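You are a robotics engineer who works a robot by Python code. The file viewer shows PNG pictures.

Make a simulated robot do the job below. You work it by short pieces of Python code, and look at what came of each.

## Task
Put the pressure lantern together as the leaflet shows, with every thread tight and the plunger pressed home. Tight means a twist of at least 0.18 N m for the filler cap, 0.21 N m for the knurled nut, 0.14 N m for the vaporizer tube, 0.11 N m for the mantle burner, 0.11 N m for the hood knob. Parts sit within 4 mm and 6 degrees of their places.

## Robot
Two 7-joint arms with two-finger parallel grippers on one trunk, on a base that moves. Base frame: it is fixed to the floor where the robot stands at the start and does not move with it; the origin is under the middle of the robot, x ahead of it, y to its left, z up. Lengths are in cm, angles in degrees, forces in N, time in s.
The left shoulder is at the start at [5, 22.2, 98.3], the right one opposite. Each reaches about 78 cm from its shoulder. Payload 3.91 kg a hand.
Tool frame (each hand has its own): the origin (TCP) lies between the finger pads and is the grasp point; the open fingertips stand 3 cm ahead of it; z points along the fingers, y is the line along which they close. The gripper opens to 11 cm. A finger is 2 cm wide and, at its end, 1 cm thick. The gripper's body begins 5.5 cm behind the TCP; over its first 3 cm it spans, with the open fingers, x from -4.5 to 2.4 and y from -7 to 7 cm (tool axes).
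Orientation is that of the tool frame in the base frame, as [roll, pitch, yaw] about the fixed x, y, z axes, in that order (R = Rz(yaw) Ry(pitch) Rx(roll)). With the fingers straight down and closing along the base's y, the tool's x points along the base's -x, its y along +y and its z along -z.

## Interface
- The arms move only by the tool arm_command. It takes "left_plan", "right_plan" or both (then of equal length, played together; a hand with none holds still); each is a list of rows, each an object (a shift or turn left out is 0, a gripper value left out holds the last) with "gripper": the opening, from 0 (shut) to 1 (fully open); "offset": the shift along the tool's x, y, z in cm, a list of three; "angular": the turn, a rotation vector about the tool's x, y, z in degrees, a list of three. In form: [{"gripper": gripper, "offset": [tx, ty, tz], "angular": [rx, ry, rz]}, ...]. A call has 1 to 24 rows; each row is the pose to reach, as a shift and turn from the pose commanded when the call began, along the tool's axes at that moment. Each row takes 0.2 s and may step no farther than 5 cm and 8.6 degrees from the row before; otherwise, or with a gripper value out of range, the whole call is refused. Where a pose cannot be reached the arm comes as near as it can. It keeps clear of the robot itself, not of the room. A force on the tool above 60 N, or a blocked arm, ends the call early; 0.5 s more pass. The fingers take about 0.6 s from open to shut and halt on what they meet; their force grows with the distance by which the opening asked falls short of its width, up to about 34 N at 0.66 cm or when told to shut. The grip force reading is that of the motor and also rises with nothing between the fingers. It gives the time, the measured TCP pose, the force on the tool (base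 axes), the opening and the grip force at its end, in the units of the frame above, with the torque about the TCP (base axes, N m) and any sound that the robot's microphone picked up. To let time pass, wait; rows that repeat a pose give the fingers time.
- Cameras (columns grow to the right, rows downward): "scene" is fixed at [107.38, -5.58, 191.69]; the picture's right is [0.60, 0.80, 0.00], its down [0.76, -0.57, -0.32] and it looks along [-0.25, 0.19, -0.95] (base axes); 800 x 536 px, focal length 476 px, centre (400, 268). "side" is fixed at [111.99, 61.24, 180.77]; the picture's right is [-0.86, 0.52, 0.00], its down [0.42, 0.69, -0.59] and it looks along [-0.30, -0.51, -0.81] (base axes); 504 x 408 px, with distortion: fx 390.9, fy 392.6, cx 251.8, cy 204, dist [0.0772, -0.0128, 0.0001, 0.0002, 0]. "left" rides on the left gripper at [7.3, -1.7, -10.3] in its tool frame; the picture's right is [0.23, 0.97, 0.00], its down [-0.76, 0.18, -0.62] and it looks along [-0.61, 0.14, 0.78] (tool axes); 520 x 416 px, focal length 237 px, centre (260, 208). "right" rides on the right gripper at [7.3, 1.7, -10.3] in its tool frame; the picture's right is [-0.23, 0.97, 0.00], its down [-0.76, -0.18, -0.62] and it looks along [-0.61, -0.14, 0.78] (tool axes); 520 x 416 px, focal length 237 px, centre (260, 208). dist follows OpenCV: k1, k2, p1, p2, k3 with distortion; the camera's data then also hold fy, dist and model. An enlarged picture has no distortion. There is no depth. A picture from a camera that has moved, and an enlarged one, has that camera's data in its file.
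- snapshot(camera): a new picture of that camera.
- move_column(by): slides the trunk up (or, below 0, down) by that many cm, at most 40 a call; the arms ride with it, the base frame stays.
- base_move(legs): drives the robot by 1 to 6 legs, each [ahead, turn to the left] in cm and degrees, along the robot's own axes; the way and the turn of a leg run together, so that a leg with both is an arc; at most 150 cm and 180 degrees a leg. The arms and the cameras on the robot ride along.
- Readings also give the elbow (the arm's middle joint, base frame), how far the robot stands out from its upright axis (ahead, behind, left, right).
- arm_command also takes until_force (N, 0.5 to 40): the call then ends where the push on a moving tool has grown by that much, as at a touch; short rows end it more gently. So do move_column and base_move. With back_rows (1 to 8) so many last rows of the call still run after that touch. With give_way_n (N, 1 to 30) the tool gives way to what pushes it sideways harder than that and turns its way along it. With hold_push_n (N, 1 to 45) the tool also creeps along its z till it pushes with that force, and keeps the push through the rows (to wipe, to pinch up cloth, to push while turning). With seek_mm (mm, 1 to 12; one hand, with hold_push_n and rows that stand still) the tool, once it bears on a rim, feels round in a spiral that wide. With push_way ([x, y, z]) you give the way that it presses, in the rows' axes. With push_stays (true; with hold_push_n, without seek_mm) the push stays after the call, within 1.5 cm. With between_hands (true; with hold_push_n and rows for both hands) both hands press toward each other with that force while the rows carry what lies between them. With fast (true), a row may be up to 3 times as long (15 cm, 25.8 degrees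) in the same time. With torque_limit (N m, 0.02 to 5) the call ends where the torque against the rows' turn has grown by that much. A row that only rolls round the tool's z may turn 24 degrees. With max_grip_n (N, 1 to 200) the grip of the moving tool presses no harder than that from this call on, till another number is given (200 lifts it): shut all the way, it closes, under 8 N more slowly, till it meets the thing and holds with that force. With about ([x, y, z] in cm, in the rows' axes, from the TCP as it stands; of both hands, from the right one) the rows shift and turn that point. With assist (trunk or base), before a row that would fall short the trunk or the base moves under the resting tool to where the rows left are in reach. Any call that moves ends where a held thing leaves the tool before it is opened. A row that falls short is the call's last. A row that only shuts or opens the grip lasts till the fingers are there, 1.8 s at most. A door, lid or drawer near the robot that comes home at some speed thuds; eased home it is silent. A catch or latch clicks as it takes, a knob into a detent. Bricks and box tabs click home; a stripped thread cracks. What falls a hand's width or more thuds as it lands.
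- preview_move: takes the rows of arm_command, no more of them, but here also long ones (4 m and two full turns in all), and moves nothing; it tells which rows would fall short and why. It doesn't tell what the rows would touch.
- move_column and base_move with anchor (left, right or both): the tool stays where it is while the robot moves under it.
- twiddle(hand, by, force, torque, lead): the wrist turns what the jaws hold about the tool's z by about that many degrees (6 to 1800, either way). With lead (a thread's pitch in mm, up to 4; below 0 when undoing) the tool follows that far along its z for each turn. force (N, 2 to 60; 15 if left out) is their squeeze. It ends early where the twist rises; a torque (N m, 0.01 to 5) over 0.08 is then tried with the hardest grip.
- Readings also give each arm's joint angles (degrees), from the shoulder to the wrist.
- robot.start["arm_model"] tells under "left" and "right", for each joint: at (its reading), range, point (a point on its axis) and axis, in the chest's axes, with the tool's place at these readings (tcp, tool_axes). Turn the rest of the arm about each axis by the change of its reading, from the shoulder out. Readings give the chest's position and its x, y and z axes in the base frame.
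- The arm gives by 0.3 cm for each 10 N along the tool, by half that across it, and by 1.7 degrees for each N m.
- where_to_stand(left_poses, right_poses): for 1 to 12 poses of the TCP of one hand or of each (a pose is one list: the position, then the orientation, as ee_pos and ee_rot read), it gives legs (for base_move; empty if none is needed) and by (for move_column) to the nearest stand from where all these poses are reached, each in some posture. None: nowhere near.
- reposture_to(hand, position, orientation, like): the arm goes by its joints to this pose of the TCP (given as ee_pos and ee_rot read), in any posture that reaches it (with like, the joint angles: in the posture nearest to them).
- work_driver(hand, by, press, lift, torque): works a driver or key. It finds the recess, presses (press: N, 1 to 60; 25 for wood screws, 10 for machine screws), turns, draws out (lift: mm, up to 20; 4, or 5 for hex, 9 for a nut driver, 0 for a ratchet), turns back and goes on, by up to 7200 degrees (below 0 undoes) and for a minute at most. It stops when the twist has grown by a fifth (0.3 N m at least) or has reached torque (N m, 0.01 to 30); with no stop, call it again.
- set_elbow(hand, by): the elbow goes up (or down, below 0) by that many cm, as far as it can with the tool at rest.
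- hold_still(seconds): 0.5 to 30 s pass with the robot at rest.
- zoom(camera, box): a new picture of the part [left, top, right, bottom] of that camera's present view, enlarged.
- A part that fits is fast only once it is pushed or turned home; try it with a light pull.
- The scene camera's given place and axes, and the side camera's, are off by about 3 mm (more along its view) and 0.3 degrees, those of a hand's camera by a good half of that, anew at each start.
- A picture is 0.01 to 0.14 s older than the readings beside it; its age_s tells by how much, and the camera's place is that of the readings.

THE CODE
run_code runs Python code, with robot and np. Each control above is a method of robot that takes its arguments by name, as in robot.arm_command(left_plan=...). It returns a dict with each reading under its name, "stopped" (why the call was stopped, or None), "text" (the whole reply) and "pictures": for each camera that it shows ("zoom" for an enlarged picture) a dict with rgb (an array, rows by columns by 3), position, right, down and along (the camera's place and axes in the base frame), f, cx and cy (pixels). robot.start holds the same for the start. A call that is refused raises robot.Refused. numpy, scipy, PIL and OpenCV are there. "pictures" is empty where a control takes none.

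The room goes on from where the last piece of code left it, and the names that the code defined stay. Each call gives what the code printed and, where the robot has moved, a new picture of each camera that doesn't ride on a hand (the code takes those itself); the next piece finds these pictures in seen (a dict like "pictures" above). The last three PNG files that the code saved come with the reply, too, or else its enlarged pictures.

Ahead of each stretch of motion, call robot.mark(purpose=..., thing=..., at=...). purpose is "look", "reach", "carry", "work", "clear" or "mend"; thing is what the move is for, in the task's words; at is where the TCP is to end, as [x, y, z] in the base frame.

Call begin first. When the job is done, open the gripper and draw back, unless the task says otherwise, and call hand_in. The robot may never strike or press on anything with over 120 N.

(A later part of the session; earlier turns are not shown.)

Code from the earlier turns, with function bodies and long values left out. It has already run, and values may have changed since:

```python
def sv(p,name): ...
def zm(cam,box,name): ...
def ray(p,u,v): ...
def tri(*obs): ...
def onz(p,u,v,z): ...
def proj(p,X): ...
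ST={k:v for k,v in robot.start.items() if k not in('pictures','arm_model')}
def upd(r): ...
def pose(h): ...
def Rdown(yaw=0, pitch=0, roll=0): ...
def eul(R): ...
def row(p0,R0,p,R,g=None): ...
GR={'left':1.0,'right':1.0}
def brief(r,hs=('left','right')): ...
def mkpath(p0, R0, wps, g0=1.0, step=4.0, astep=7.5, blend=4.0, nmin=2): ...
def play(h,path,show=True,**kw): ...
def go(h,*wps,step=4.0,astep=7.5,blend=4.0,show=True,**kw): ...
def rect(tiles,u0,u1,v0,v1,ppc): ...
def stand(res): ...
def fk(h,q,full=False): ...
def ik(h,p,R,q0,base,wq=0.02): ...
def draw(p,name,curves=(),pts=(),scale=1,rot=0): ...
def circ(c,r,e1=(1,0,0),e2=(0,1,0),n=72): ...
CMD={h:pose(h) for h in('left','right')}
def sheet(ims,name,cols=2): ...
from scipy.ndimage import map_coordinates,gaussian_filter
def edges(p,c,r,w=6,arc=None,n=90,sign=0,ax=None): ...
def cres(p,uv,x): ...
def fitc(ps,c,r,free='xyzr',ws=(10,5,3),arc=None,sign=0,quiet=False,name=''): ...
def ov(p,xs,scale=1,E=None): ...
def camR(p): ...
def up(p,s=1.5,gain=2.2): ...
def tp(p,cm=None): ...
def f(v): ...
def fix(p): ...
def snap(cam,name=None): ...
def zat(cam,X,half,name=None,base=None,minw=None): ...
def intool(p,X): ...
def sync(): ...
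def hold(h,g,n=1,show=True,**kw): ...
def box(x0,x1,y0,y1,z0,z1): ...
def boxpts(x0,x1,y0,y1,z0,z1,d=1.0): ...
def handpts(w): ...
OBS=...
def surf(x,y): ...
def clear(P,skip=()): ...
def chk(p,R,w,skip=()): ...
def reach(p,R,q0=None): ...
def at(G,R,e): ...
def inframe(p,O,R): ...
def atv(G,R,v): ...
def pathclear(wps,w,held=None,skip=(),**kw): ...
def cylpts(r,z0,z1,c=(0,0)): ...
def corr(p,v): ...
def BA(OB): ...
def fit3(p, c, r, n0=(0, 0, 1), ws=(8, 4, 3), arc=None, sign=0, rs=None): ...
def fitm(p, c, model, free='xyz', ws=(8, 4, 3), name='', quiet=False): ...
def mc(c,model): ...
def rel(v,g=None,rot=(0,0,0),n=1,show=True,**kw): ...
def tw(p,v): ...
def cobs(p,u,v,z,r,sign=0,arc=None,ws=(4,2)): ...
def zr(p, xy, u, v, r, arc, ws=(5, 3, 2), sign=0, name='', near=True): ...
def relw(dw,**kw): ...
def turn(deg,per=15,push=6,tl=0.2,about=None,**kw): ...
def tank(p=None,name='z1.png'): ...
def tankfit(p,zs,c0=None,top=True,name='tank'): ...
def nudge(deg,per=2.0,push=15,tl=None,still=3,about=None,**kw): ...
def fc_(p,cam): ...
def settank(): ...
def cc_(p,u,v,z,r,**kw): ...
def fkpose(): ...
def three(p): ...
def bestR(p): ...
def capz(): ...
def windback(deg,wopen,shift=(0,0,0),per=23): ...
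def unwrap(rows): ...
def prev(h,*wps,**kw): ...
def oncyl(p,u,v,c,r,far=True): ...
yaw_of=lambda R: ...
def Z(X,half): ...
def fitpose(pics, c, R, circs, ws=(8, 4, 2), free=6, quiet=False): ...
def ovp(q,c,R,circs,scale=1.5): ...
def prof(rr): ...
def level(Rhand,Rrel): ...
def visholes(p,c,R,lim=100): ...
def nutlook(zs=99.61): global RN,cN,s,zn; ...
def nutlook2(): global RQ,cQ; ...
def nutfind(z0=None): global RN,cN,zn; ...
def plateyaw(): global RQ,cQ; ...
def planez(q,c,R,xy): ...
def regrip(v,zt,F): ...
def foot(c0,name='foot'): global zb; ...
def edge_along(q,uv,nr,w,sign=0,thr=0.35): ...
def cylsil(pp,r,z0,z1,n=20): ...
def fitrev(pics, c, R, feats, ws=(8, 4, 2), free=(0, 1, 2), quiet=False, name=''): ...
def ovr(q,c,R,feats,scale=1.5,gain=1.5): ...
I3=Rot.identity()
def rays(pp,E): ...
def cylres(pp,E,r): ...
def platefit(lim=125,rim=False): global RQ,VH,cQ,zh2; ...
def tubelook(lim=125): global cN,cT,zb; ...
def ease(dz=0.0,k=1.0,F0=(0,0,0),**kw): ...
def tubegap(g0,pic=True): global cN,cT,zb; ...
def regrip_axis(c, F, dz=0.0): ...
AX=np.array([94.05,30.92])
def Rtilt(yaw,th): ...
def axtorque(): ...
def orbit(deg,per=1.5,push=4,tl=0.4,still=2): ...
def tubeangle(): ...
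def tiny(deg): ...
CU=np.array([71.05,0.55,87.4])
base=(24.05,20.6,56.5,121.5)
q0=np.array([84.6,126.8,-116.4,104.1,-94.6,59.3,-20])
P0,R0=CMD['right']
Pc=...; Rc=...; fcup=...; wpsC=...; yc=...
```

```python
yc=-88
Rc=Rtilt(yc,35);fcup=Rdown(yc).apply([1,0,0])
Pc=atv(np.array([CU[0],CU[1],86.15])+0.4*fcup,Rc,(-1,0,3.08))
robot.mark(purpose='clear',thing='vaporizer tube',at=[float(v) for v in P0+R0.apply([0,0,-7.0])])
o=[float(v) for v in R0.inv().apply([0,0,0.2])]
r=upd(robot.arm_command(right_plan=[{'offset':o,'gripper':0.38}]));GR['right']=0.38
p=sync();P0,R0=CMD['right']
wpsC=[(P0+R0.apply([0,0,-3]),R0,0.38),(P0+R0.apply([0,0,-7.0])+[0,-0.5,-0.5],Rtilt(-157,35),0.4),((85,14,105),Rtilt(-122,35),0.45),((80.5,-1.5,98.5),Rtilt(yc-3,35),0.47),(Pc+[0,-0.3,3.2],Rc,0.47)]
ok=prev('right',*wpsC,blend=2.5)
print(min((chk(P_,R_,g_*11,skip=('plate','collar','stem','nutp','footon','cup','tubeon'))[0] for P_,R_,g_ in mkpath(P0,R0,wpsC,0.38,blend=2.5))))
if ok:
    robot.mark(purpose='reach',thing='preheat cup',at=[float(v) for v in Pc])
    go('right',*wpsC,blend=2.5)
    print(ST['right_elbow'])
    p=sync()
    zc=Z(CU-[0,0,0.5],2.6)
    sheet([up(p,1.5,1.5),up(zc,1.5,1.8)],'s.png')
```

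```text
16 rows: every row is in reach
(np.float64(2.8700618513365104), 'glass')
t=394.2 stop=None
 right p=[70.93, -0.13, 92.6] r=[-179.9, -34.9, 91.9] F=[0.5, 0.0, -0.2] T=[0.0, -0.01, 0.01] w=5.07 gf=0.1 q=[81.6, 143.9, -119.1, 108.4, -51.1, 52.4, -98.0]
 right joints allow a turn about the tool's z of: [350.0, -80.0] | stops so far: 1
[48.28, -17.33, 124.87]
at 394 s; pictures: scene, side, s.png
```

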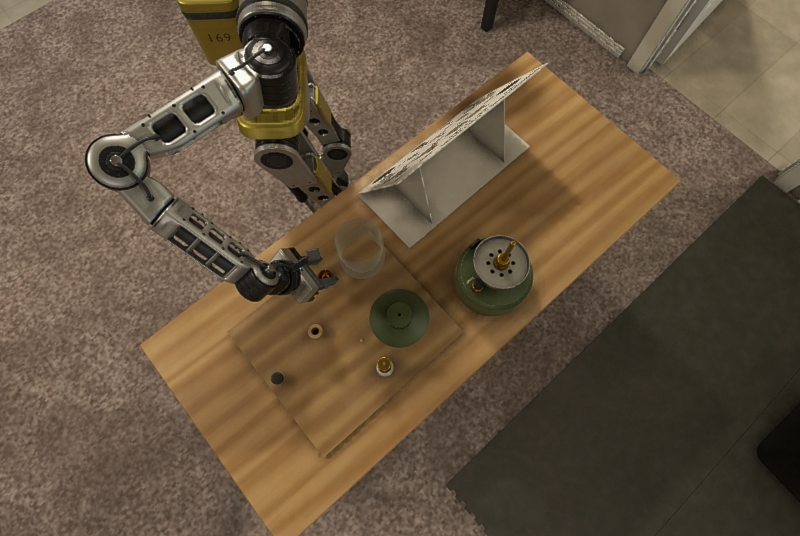

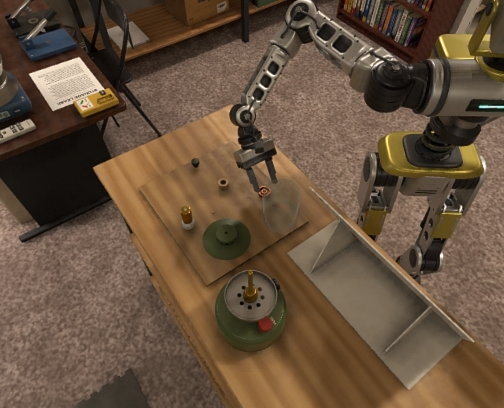

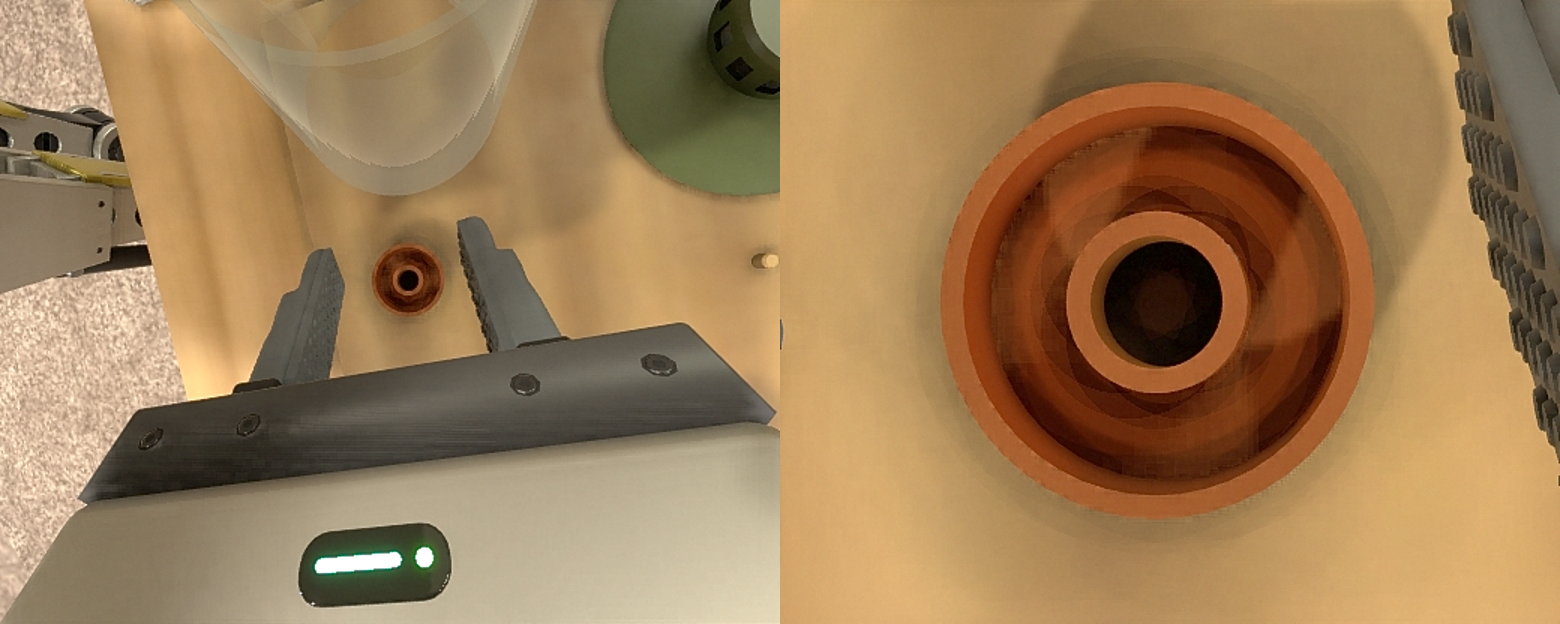

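```python
c0=onz(zc,(1158-780)/1.5,301/1.5,87.4)
co=fitc(zc,c0,1.85,free='xyr',name='rim out',ws=(8,4,2))
ci=fitc(zc,co[:3],1.65,free='r',name='rim in',ws=(5,3,2))
ho=fitc(zc,co[:3],0.78,free='xyr',name='hub out',ws=(5,3,2))
hi=fitc(zc,co[:3],0.57,free='r',name='hub in',arc=(100,260),ws=(3,2))
hi=fitc(zc,co[:3],0.57,free='r',name='hub in',arc=(-80,80),ws=(3,2))
qs=fc_(zat('scene',(71.5,7,91),10),'scene');qd=fc_(zat('side',(71.5,7,91),10),'side')
qc2=fc_(zat('side',CU,3),'side')
cs=fitc(qc2,co[:3],co[3],free='z',name='side view top',arc=(100,260),ws=(8,4,2))
gb=fitc([qs,qd],(71.8,10.36,85.9),5.3,free='xyr',arc=(-70,70),name='glass bottom',ws=(6,3))
sheet([ov(zc,[co,ci,ho,hi],1.5),ov(qc2,[cs,[co[0],co[1],85.9,co[3]]],1.5),ov(qs,[gb,[gb[0],gb[1],97.5,gb[3]]],1),ov(qd,[gb,[gb[0],gb[1],97.5,gb[3]]],1.5)],'s.png')
print(tw(p,(-1,0,3.08)))
```

```text
rim out x 70.962 y 0.637 z 87.400 r 1.833 n [90] med 0.001
rim in x 70.962 y 0.637 z 87.400 r 1.634 n [90] med 0.001
hub out x 70.979 y 0.630 z 87.400 r 0.767 n [90] med 0.001
hub in x 70.962 y 0.637 z 87.400 r 0.546 n [40] med 0.002
hub in x 70.962 y 0.637 z 87.400 r 0.566 n [40] med 0.004
side view top x 70.962 y 0.637 z 87.060 r 1.833 n [35] med 0.021
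glass bottom x 71.830 y 10.317 z 85.900 r 5.243 n [35, 35] med 0.013
[70.93  0.9  89.52]
at 394 s; pictures: s.png
```

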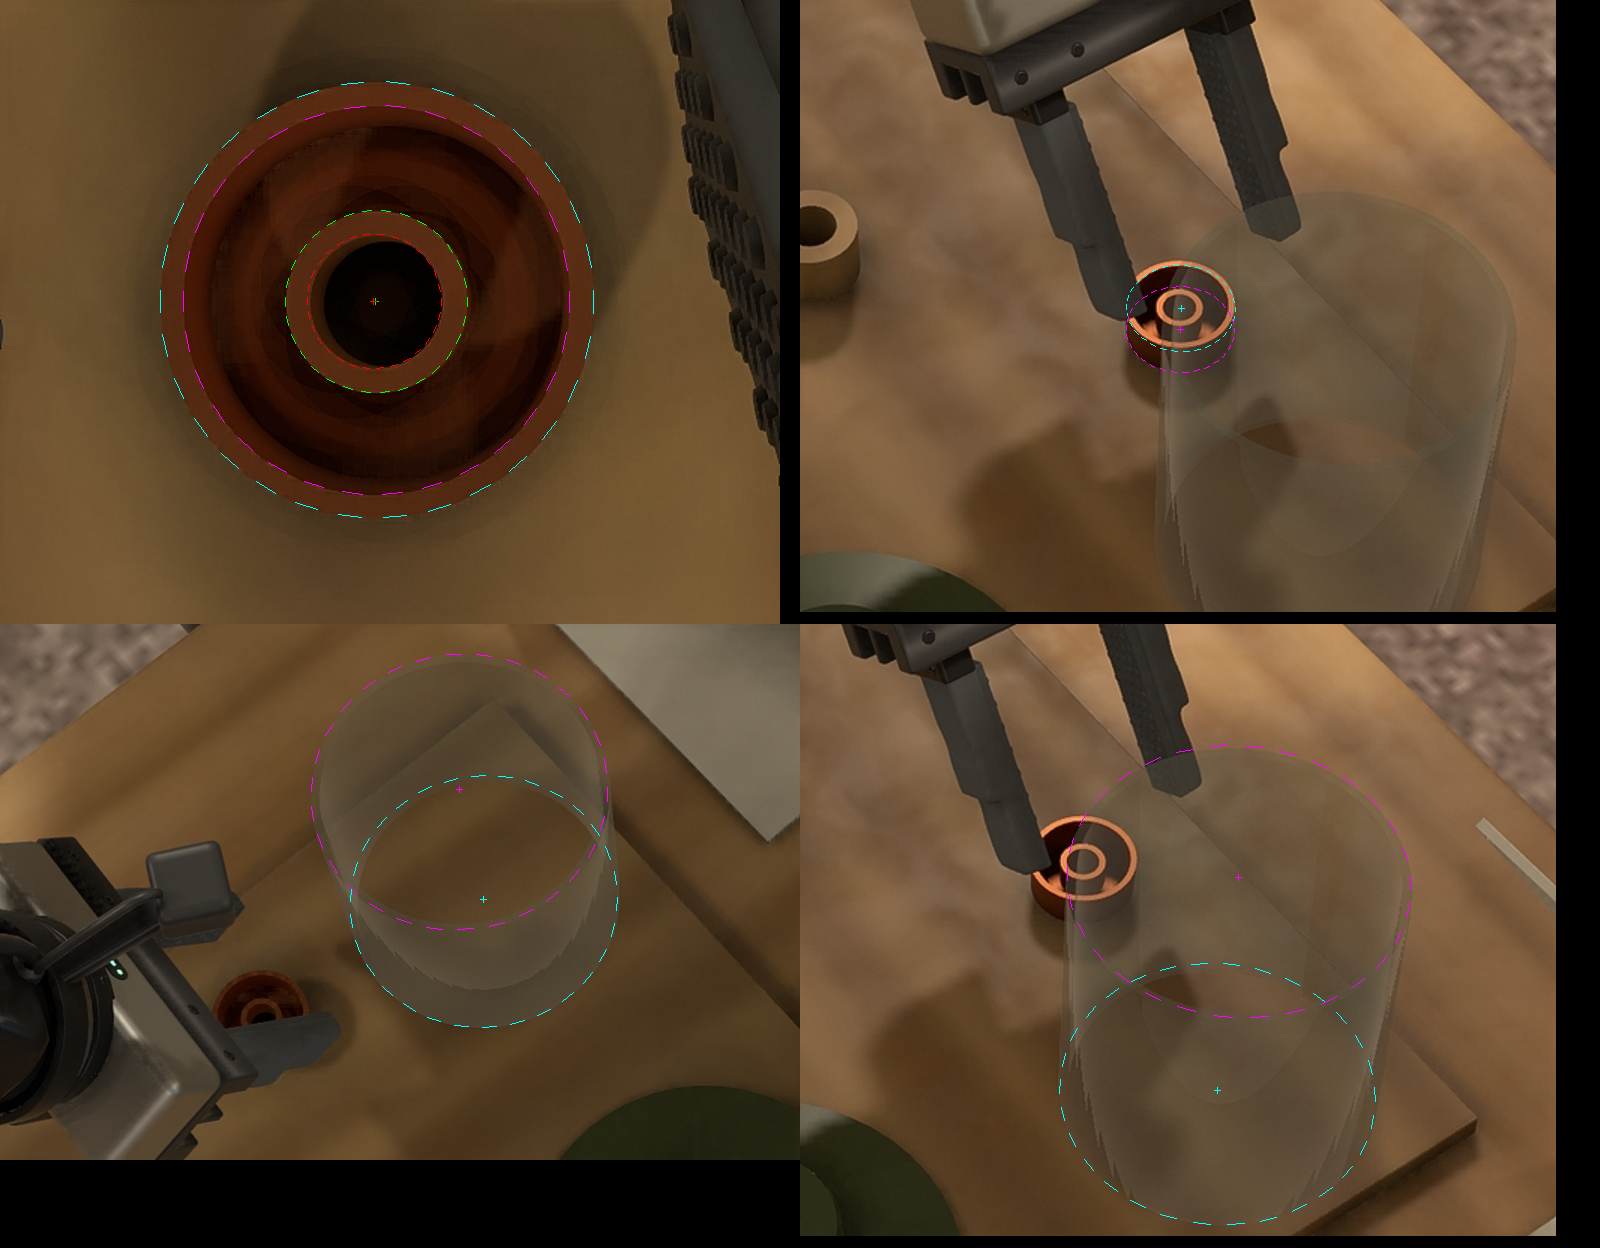

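```python
Pc=atv(np.array([co[0],co[1],86.17])+0.3*fcup,Rc,(-1,0,3.08))
go('right',(Pc+[0,0,1],Rc,0.43),(Pc,Rc,0.43),step=0.9,blend=0.2,until_force=2.5)
p=sync()
zc=Z(CU-[0,0,0.3],2.6)
MCUP=[('c',0,1.833,None,0),('c',0,1.634,None,0),('c',-0.2,0.76,None,0)]
c_=fitc(zc,co[:3],1.833,free='xy',ws=(30,15,6),arc=[(60,120),(240,300)],quiet=True)
cC,RC=fitrev(zc,c_,I3,MCUP[:2],ws=(5,3,2),free=(0,1,2),name='cup')
print('corner-cup',tw(p,(-1,0,3.08))-cC)
ovr(zc,cC,RC,MCUP).save('o.png')
```

```text
t=396.1 stop=None
 right p=[70.74, -0.24, 89.16] r=[-179.8, -34.9, 91.9] F=[-0.8, 0.0, -0.4] T=[0.03, 0.04, 0.05] w=4.78 gf=0.0 q=[78.8, 137.9, -126.3, 104.9, -43.0, 44.9, -106.8]
 right joints allow a turn about the tool's z of: [350.0, -70.0] | stops so far: 1
cup [71.04, 0.648, 87.312] tilt [0. 0.] tool [-0.228, 0.351, 2.05] res [(44, -0.001), (50, -0.001)]
corner-cup [-0.35 -0.05 -1.29]
at 396 s; pictures: scene, side, o.png
```

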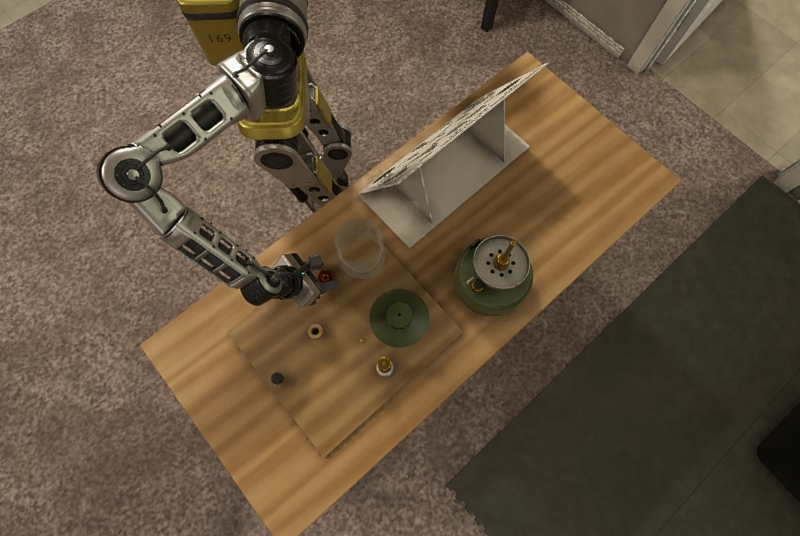

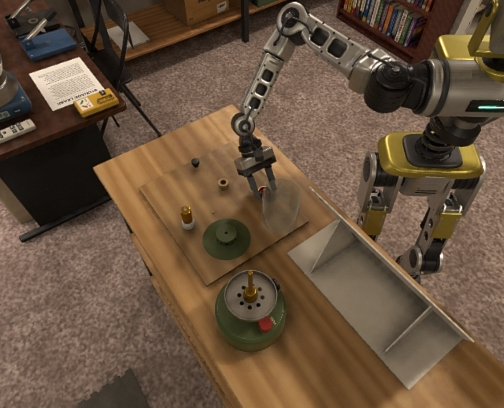

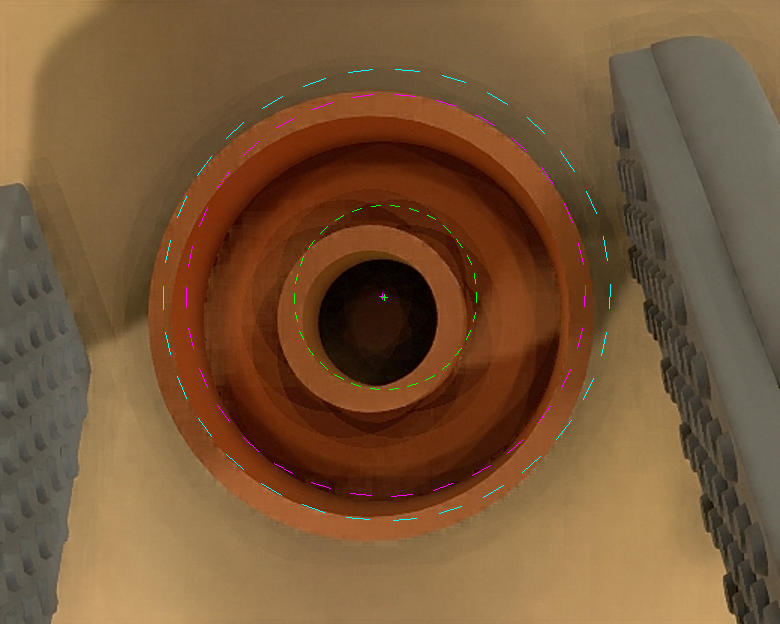

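```python
def gridinit(q,c,feats,rng=0.6,st=0.04,R=None):
    R=R or I3
    g=gaussian_filter(q['rgb'].astype(np.float32),(1.5,1.5,0));gy,gx=np.gradient(g,axis=(0,1));G=np.sqrt((gx**2+gy**2).sum(2));G=np.minimum(G,np.percentile(G,97))
    pp=inframe(q,np.array(c[:3],float),R);a0=np.arctan2(pp['position'][1],pp['position'][0]);X=[]
    for m in feats:
        if m[0]!='c': continue
        arc=m[3] or (0,355);arc=arc if isinstance(arc,list) else [arc]
        a=a0+np.concatenate([np.radians(np.arange(u,v,5)) for u,v in arc]);X.append(np.stack([m[2]*np.cos(a),m[2]*np.sin(a),m[1]+0*a],1))
    X=R.apply(np.vstack(X));best=(-1,None)
    for dx in np.arange(-rng,rng+.001,st):
        for dy in np.arange(-rng,rng+.001,st):
            cc=np.array([c[0]+dx,c[1]+dy,c[2]]);uv=proj(q,X+cc)-0.5;sc=map_coordinates(G,[uv[:,1],uv[:,0]],order=1).mean()
            if sc>best[0]: best=(sc,cc)
    return best[1]
c_=gridinit(zc,co[:3],MCUP)
cC,RC=fitrev(zc,c_,I3,MCUP[:2],ws=(5,3,2),free=(0,1,2),name='cup')
print('corner-cup',tw(p,(-1,0,3.08))-cC)
ovr(zc,cC,RC,MCUP).save('o.png')
```

```text
cup [70.884, 0.502, 87.306] tilt [0. 0.] tool [-0.347, 0.191, 1.975] res [(71, -0.0), (71, -0.001)]
corner-cup [-0.2   0.09 -1.28]
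at 396 s; pictures: o.png
```

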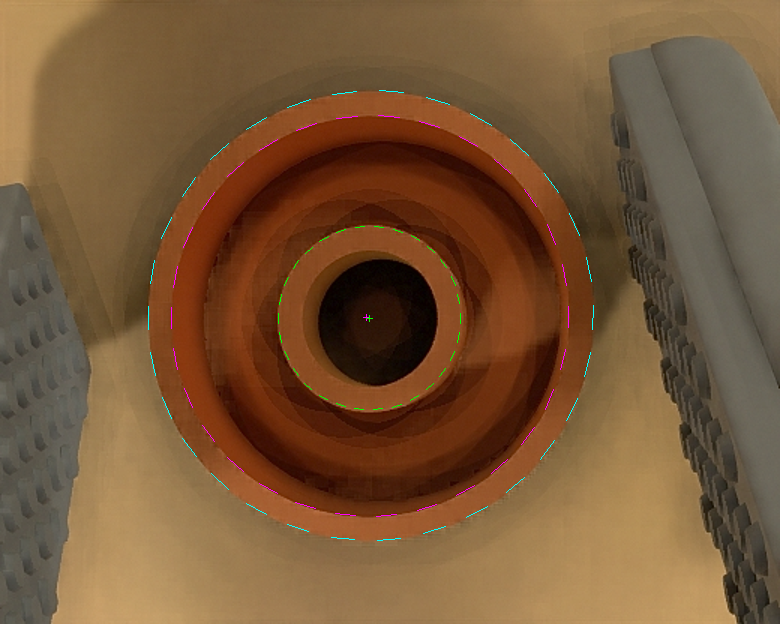

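```python
o=[float(v) for v in p['Rt'].inv().apply([0.16,0.18,0.04])]
r=upd(robot.arm_command(right_plan=[{'offset':o},{'offset':o},{'offset':o,'gripper':0.0}],max_grip_n=14));GR['right']=0.0;brief(r,('right',))
p=sync()
def cupfit(c0,R0_=None,free=(0,1,2)):
    global zc
    zc=Z(np.array(c0)-[0,0,0.3],2.6)
    M=[('c',0,1.833,None,0),('c',0,1.634,None,0)]
    c_=gridinit(zc,c0,MCUP,rng=0.4,R=R0_)
    c,R=fitrev(zc,c_,R0_ or I3,M,ws=(5,3,2),free=free,name='cup')
    return c,R
cC,RC=cupfit(cC)
HC=intool(p,cC);RrelC=p['Rt'].inv()
P0,R0=CMD['right']
yt=-135
Rk=Rtilt(yt,35)
ZT=109.4
wpsK=[(P0+[0,-0.3,3.5],R0),((80.5,-1,98.5),Rtilt(yc-3,35)),((88,15,111),Rtilt(-115,35)),(atv((AX[0]-1,AX[1]-3,ZT+3.4),Rk,HC),Rtilt(yt+3,35)),(atv((*AX,ZT+3.0),Rk,HC),Rk),(atv((*AX,ZT+2.1),Rk,HC),Rk)]
del OBS['cup']
heldC=HC+RrelC.apply(cylpts(1.85,-1.5,0))
print(prev('right',*wpsK,blend=2.5),pathclear(wpsK,3.6,held=heldC,blend=2.5))
ovr(zc,cC,RC,MCUP).save('o.png')
```

```text
t=397.7 stop=None
 right p=[71.18, -0.05, 89.08] r=[-179.8, -35.0, 91.8] F=[-0.8, 0.1, 0.5] T=[0.04, 0.01, 0.0] w=3.53 gf=13.1 q=[78.8, 137.4, -126.2, 104.9, -43.0, 44.6, -106.3]
 right joints allow a turn about the tool's z of: [350.0, -80.0] | stops so far: 1
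cup [70.912, 0.521, 87.364] tilt [0. 0.] tool [-0.53, 0.013, 1.802] res [(71, -0.0), (71, -0.0)]
16 rows: every row is in reach
True (1.4, 'tubeon', array([ 93.6,  30.5, 113.3]))
at 398 s; pictures: scene, side, o.png
```

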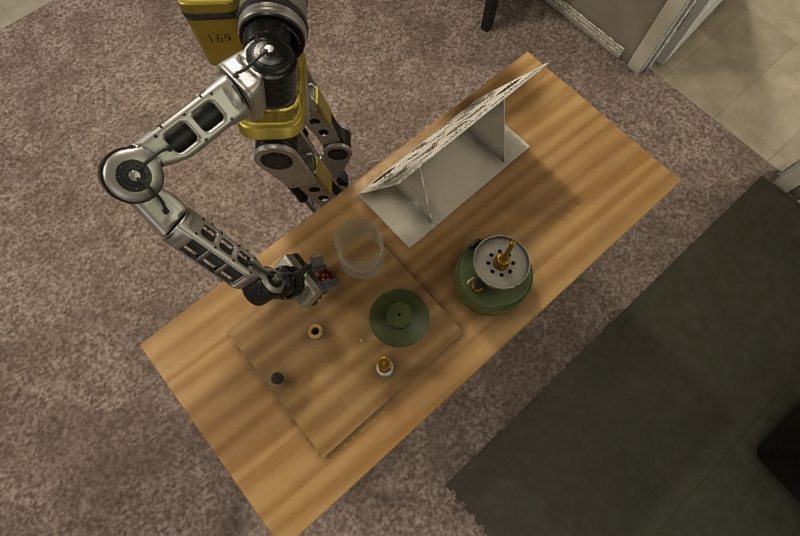

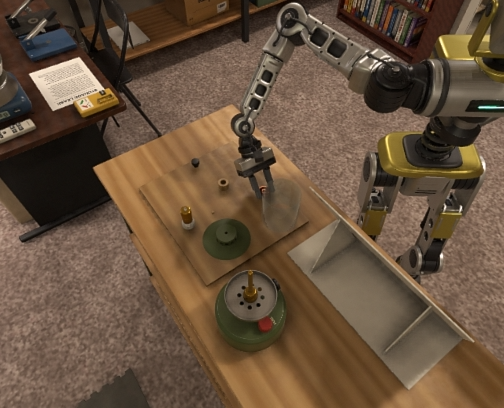

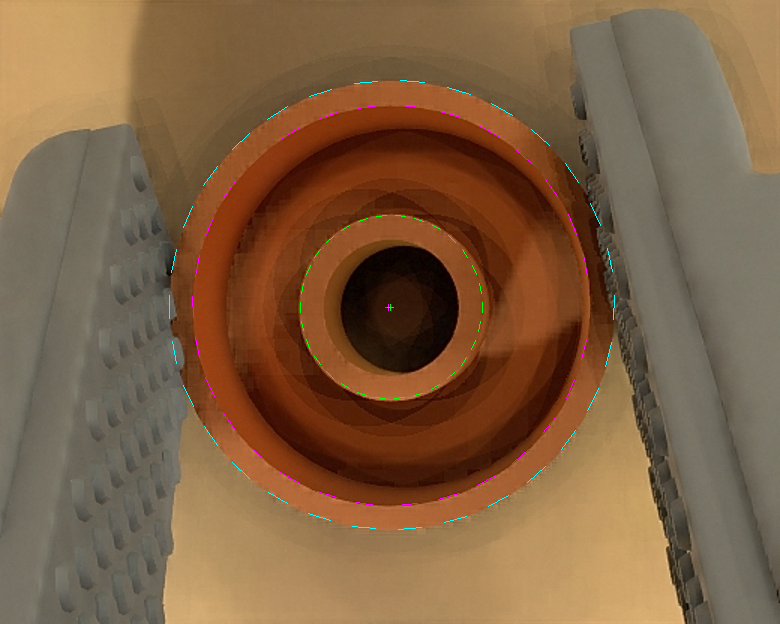

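```python
robot.mark(purpose='carry',thing='preheat cup',at=[float(v) for v in atv((*AX,101.95),Rk,HC)])
go('right',*wpsK,blend=2.5)
print(ST['right_elbow'])
p=sync()
cC,RC=cupfit(tw(p,HC),p['Rt']*RrelC,free=(0,1,2,3,4))
zt=Z((cC[0],cC[1],ZT+0.6),1.2)
sheet([up(p,1.5,1.5),ovr(zc,cC,RC,MCUP),ov(zt,[[*AX,ZT,0.316],[*AX,ZT-0.2,0.49],[cC[0],cC[1],cC[2]-1.45,0.57]],1.5)],'s.png')
```

```text
t=401.4 stop=None
 right p=[93.92, 30.63, 113.22] r=[-179.9, -34.7, 44.7] F=[-0.4, 1.8, -1.5] T=[0.0, -0.01, 0.01] w=3.53 gf=13.0 q=[-11.2, 130.5, -15.7, 94.7, -52.4, 29.3, 7.3]
 right joints allow a turn about the tool's z of: [200.0, -190.0] | stops so far: 1
[67.63, 3.87, 140.21]
cup [94.505, 30.878, 111.399] tilt [-0.01  0.84] tool [-0.55, 0.01, 1.795] res [(71, -0.0), (71, -0.0)]
at 401 s; pictures: scene, side, s.png
```

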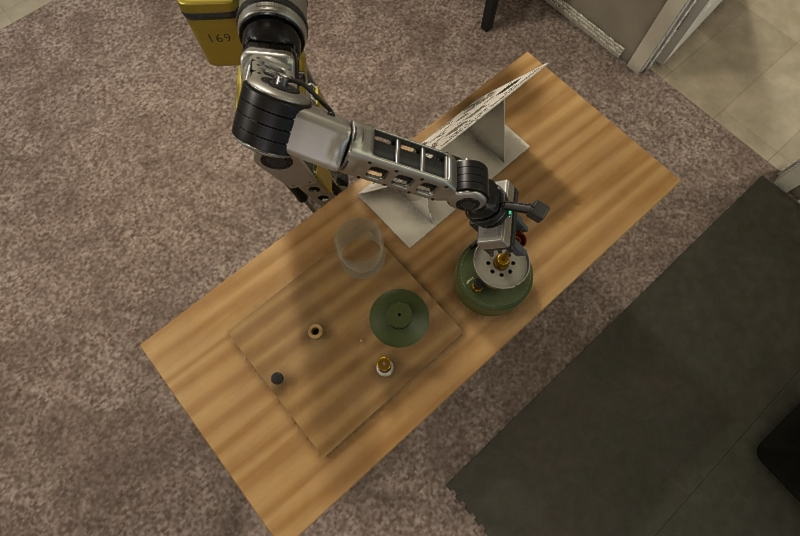

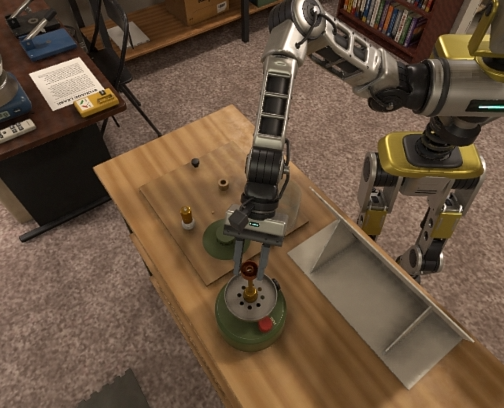

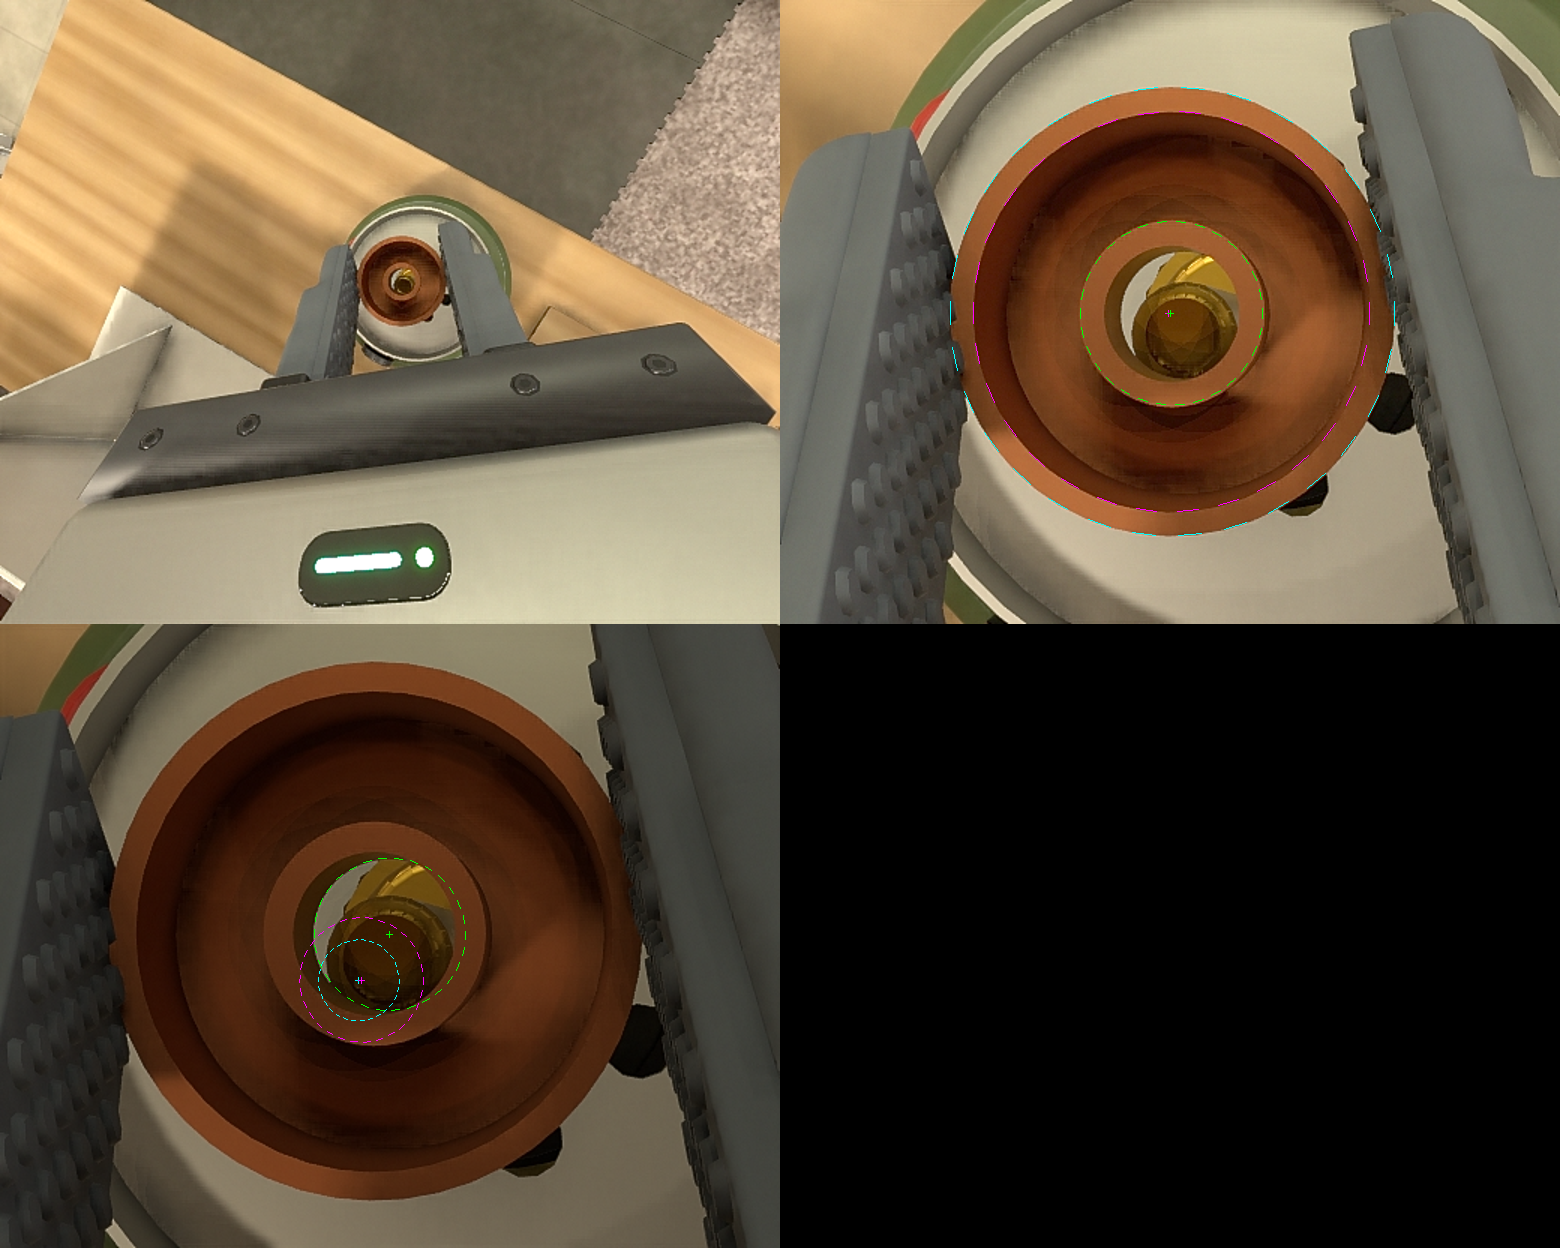

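```python
t0=onz(zt,390/1.5,334/1.5,ZT-0.2)
tt=fitc(zt,t0,0.485,free='xy',name='tip',arc=None,ws=(5,3))
hb=cC+RC.apply([0,0,-1.45])
hb2=fitc(zt,hb,0.57,free='xy',name='hole bottom',arc=(-70,70),ws=(5,3))
print(tt[:3]-hb,tt[:3]-cC)
ov(zt,[tt,hb2],1.5).save('o.png')
P0,R0=CMD['right']
print(prev('right',(P0+[0,0,-9.8],R0),step=1.0))
```

```text
tip x 94.330 y 30.859 z 109.200 r 0.485 n [90] med 0.015
hole bottom x 94.470 y 30.929 z 109.949 r 0.570 n [35] med 0.002
[-0.18  0.   -0.75] [-0.18 -0.02 -2.2 ]
12 rows: every row is in reach
True
at 401 s; pictures: scene, side, o.png
```

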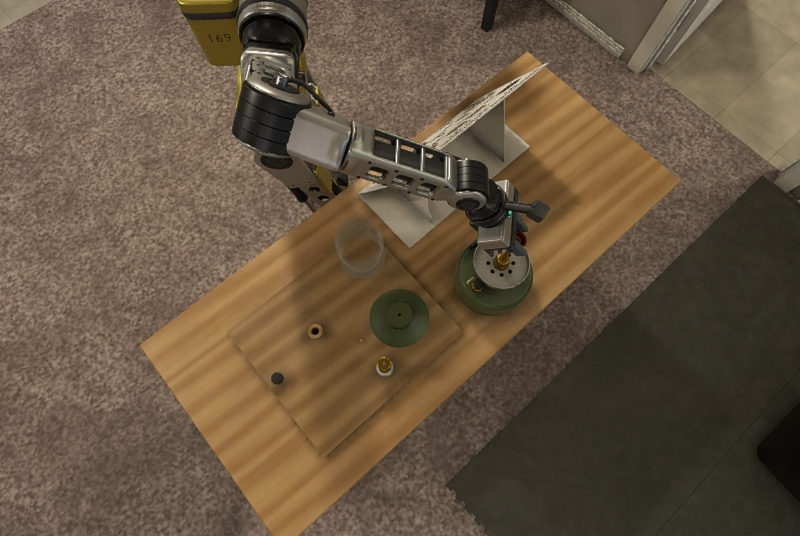

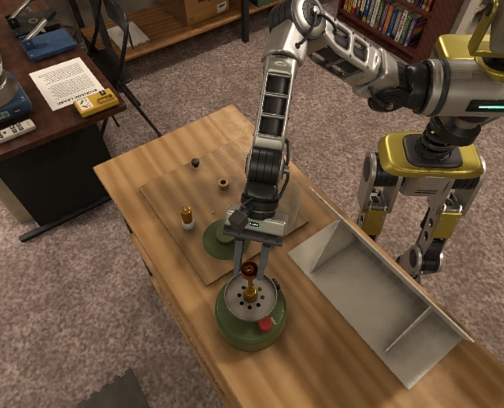

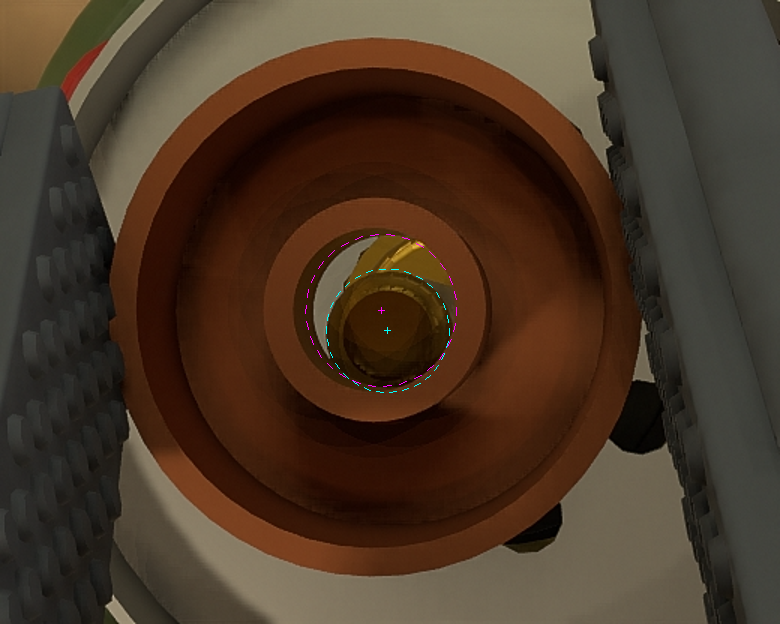

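```python
P0,R0=CMD['right']
dxy=np.array([-0.16,0.0,0])
r=go('right',(P0+dxy+[0,0,-0.2],R0),(P0+dxy+[0,0,-2.0],R0),step=0.3,blend=0.05,until_force=2.5)
p=sync()
HC=np.array([-0.55,0.01,1.795])
cC,RC=cupfit(tw(p,HC),p['Rt']*RrelC,free=(0,1,2,3,4))
zt=Z((cC[0],cC[1],cC[2]),1.2)
t0=gridinit(zt,(cC[0],cC[1],ZT-0.2),[('c',0,0.485,None,0),('c',0.2,0.316,None,0)],rng=0.25,st=0.02)
tt=fitc(zt,t0,0.485,free='xy',name='tip',arc=None,ws=(4,3));print(tt[:3]-cC)
sheet([ovr(zc,cC,RC,MCUP),ov(zt,[tt],1.5)],'s.png')
```

```text
t=403.5 stop=None
 right p=[93.59, 30.58, 111.14] r=[179.9, -34.8, 44.7] F=[1.0, 0.7, 1.1] T=[0.05, -0.03, 0.0] w=3.53 gf=13.2 q=[-13.2, 130.4, -17.0, 96.3, -53.7, 25.3, 8.7]
 right joints allow a turn about the tool's z of: [210.0, -190.0] | stops so far: 1
cup [94.036, 30.797, 109.378] tilt [-0.71  0.54] tool [-0.549, 0.01, 1.793] res [(69, -0.0), (71, 0.0)]
tip x 94.103 y 30.732 z 109.200 r 0.485 n [85] med 0.010
[ 0.07 -0.07 -0.18]
at 403 s; pictures: scene, side, s.png
```

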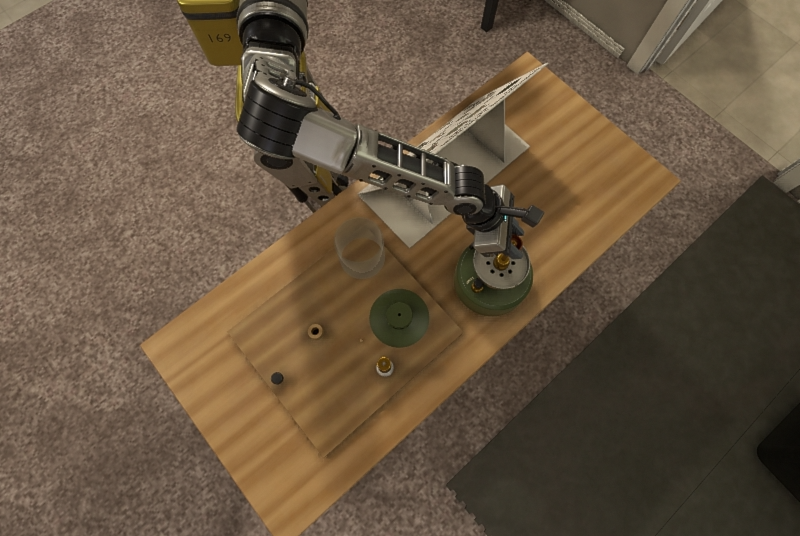

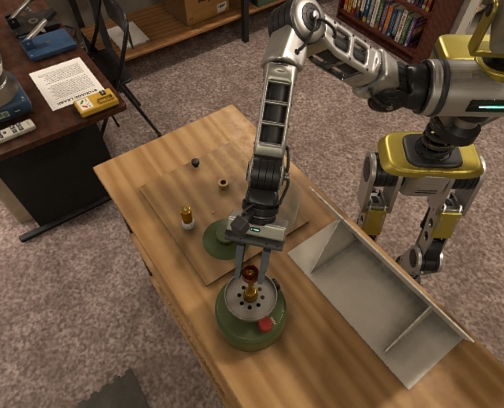

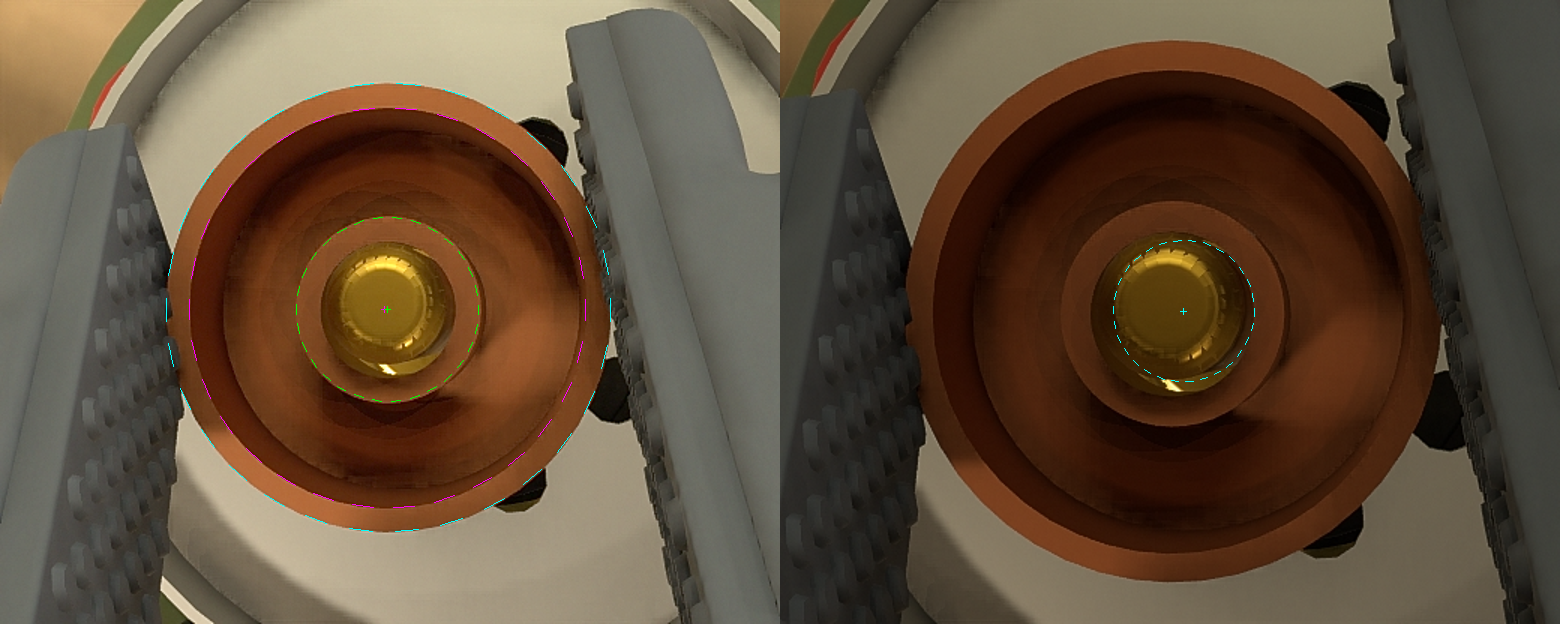

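```python
P0,R0=CMD['right']
r=go('right',(P0+[0,0.03,-6.3],R0),step=0.7,until_force=3.5)
if not r['stopped']:
    r=go('right',(P0+[0,0.03,-8.0],R0),step=0.25,until_force=3)
p=sync()
cC,RC=cupfit(tw(p,HC),p['Rt']*RrelC,free=(0,1,2,3,4))
zs1=zat('side',(*AX,103),6);zs2=zat('scene',(*AX,103),6)
sheet([ovr(zc,cC,RC,MCUP),up(zs1,1.5,1.4),up(zs2,1,1.4)],'s.png')
```

```text
t=406.4 stop=stopped in row 10 (right hand): the force on the tool changed by as much as was asked; the commanded pose now lies on the row's line, as far along as the tool got
 right p=[93.65, 30.59, 106.0] r=[179.9, -34.4, 44.9] F=[1.1, -3.5, -0.7] T=[-0.12, -0.02, 0.0] w=3.55 gf=11.9 q=[-21.9, 129.9, -17.0, 96.7, -56.2, 16.7, 11.7]
 right joints allow a turn about the tool's z of: [240.0, -190.0] | stops so far: 1 | stopped in row 10 (right hand): the force on the tool changed by as much as was asked; the commanded pose now lies on the row's line, as far along as the tool got
cup [94.097, 31.048, 104.092] tilt [-0.38  0.73] tool [-0.523, 0.015, 1.8] res [(70, 0.0), (71, -0.0)]
at 406 s; pictures: scene, side, s.png
```

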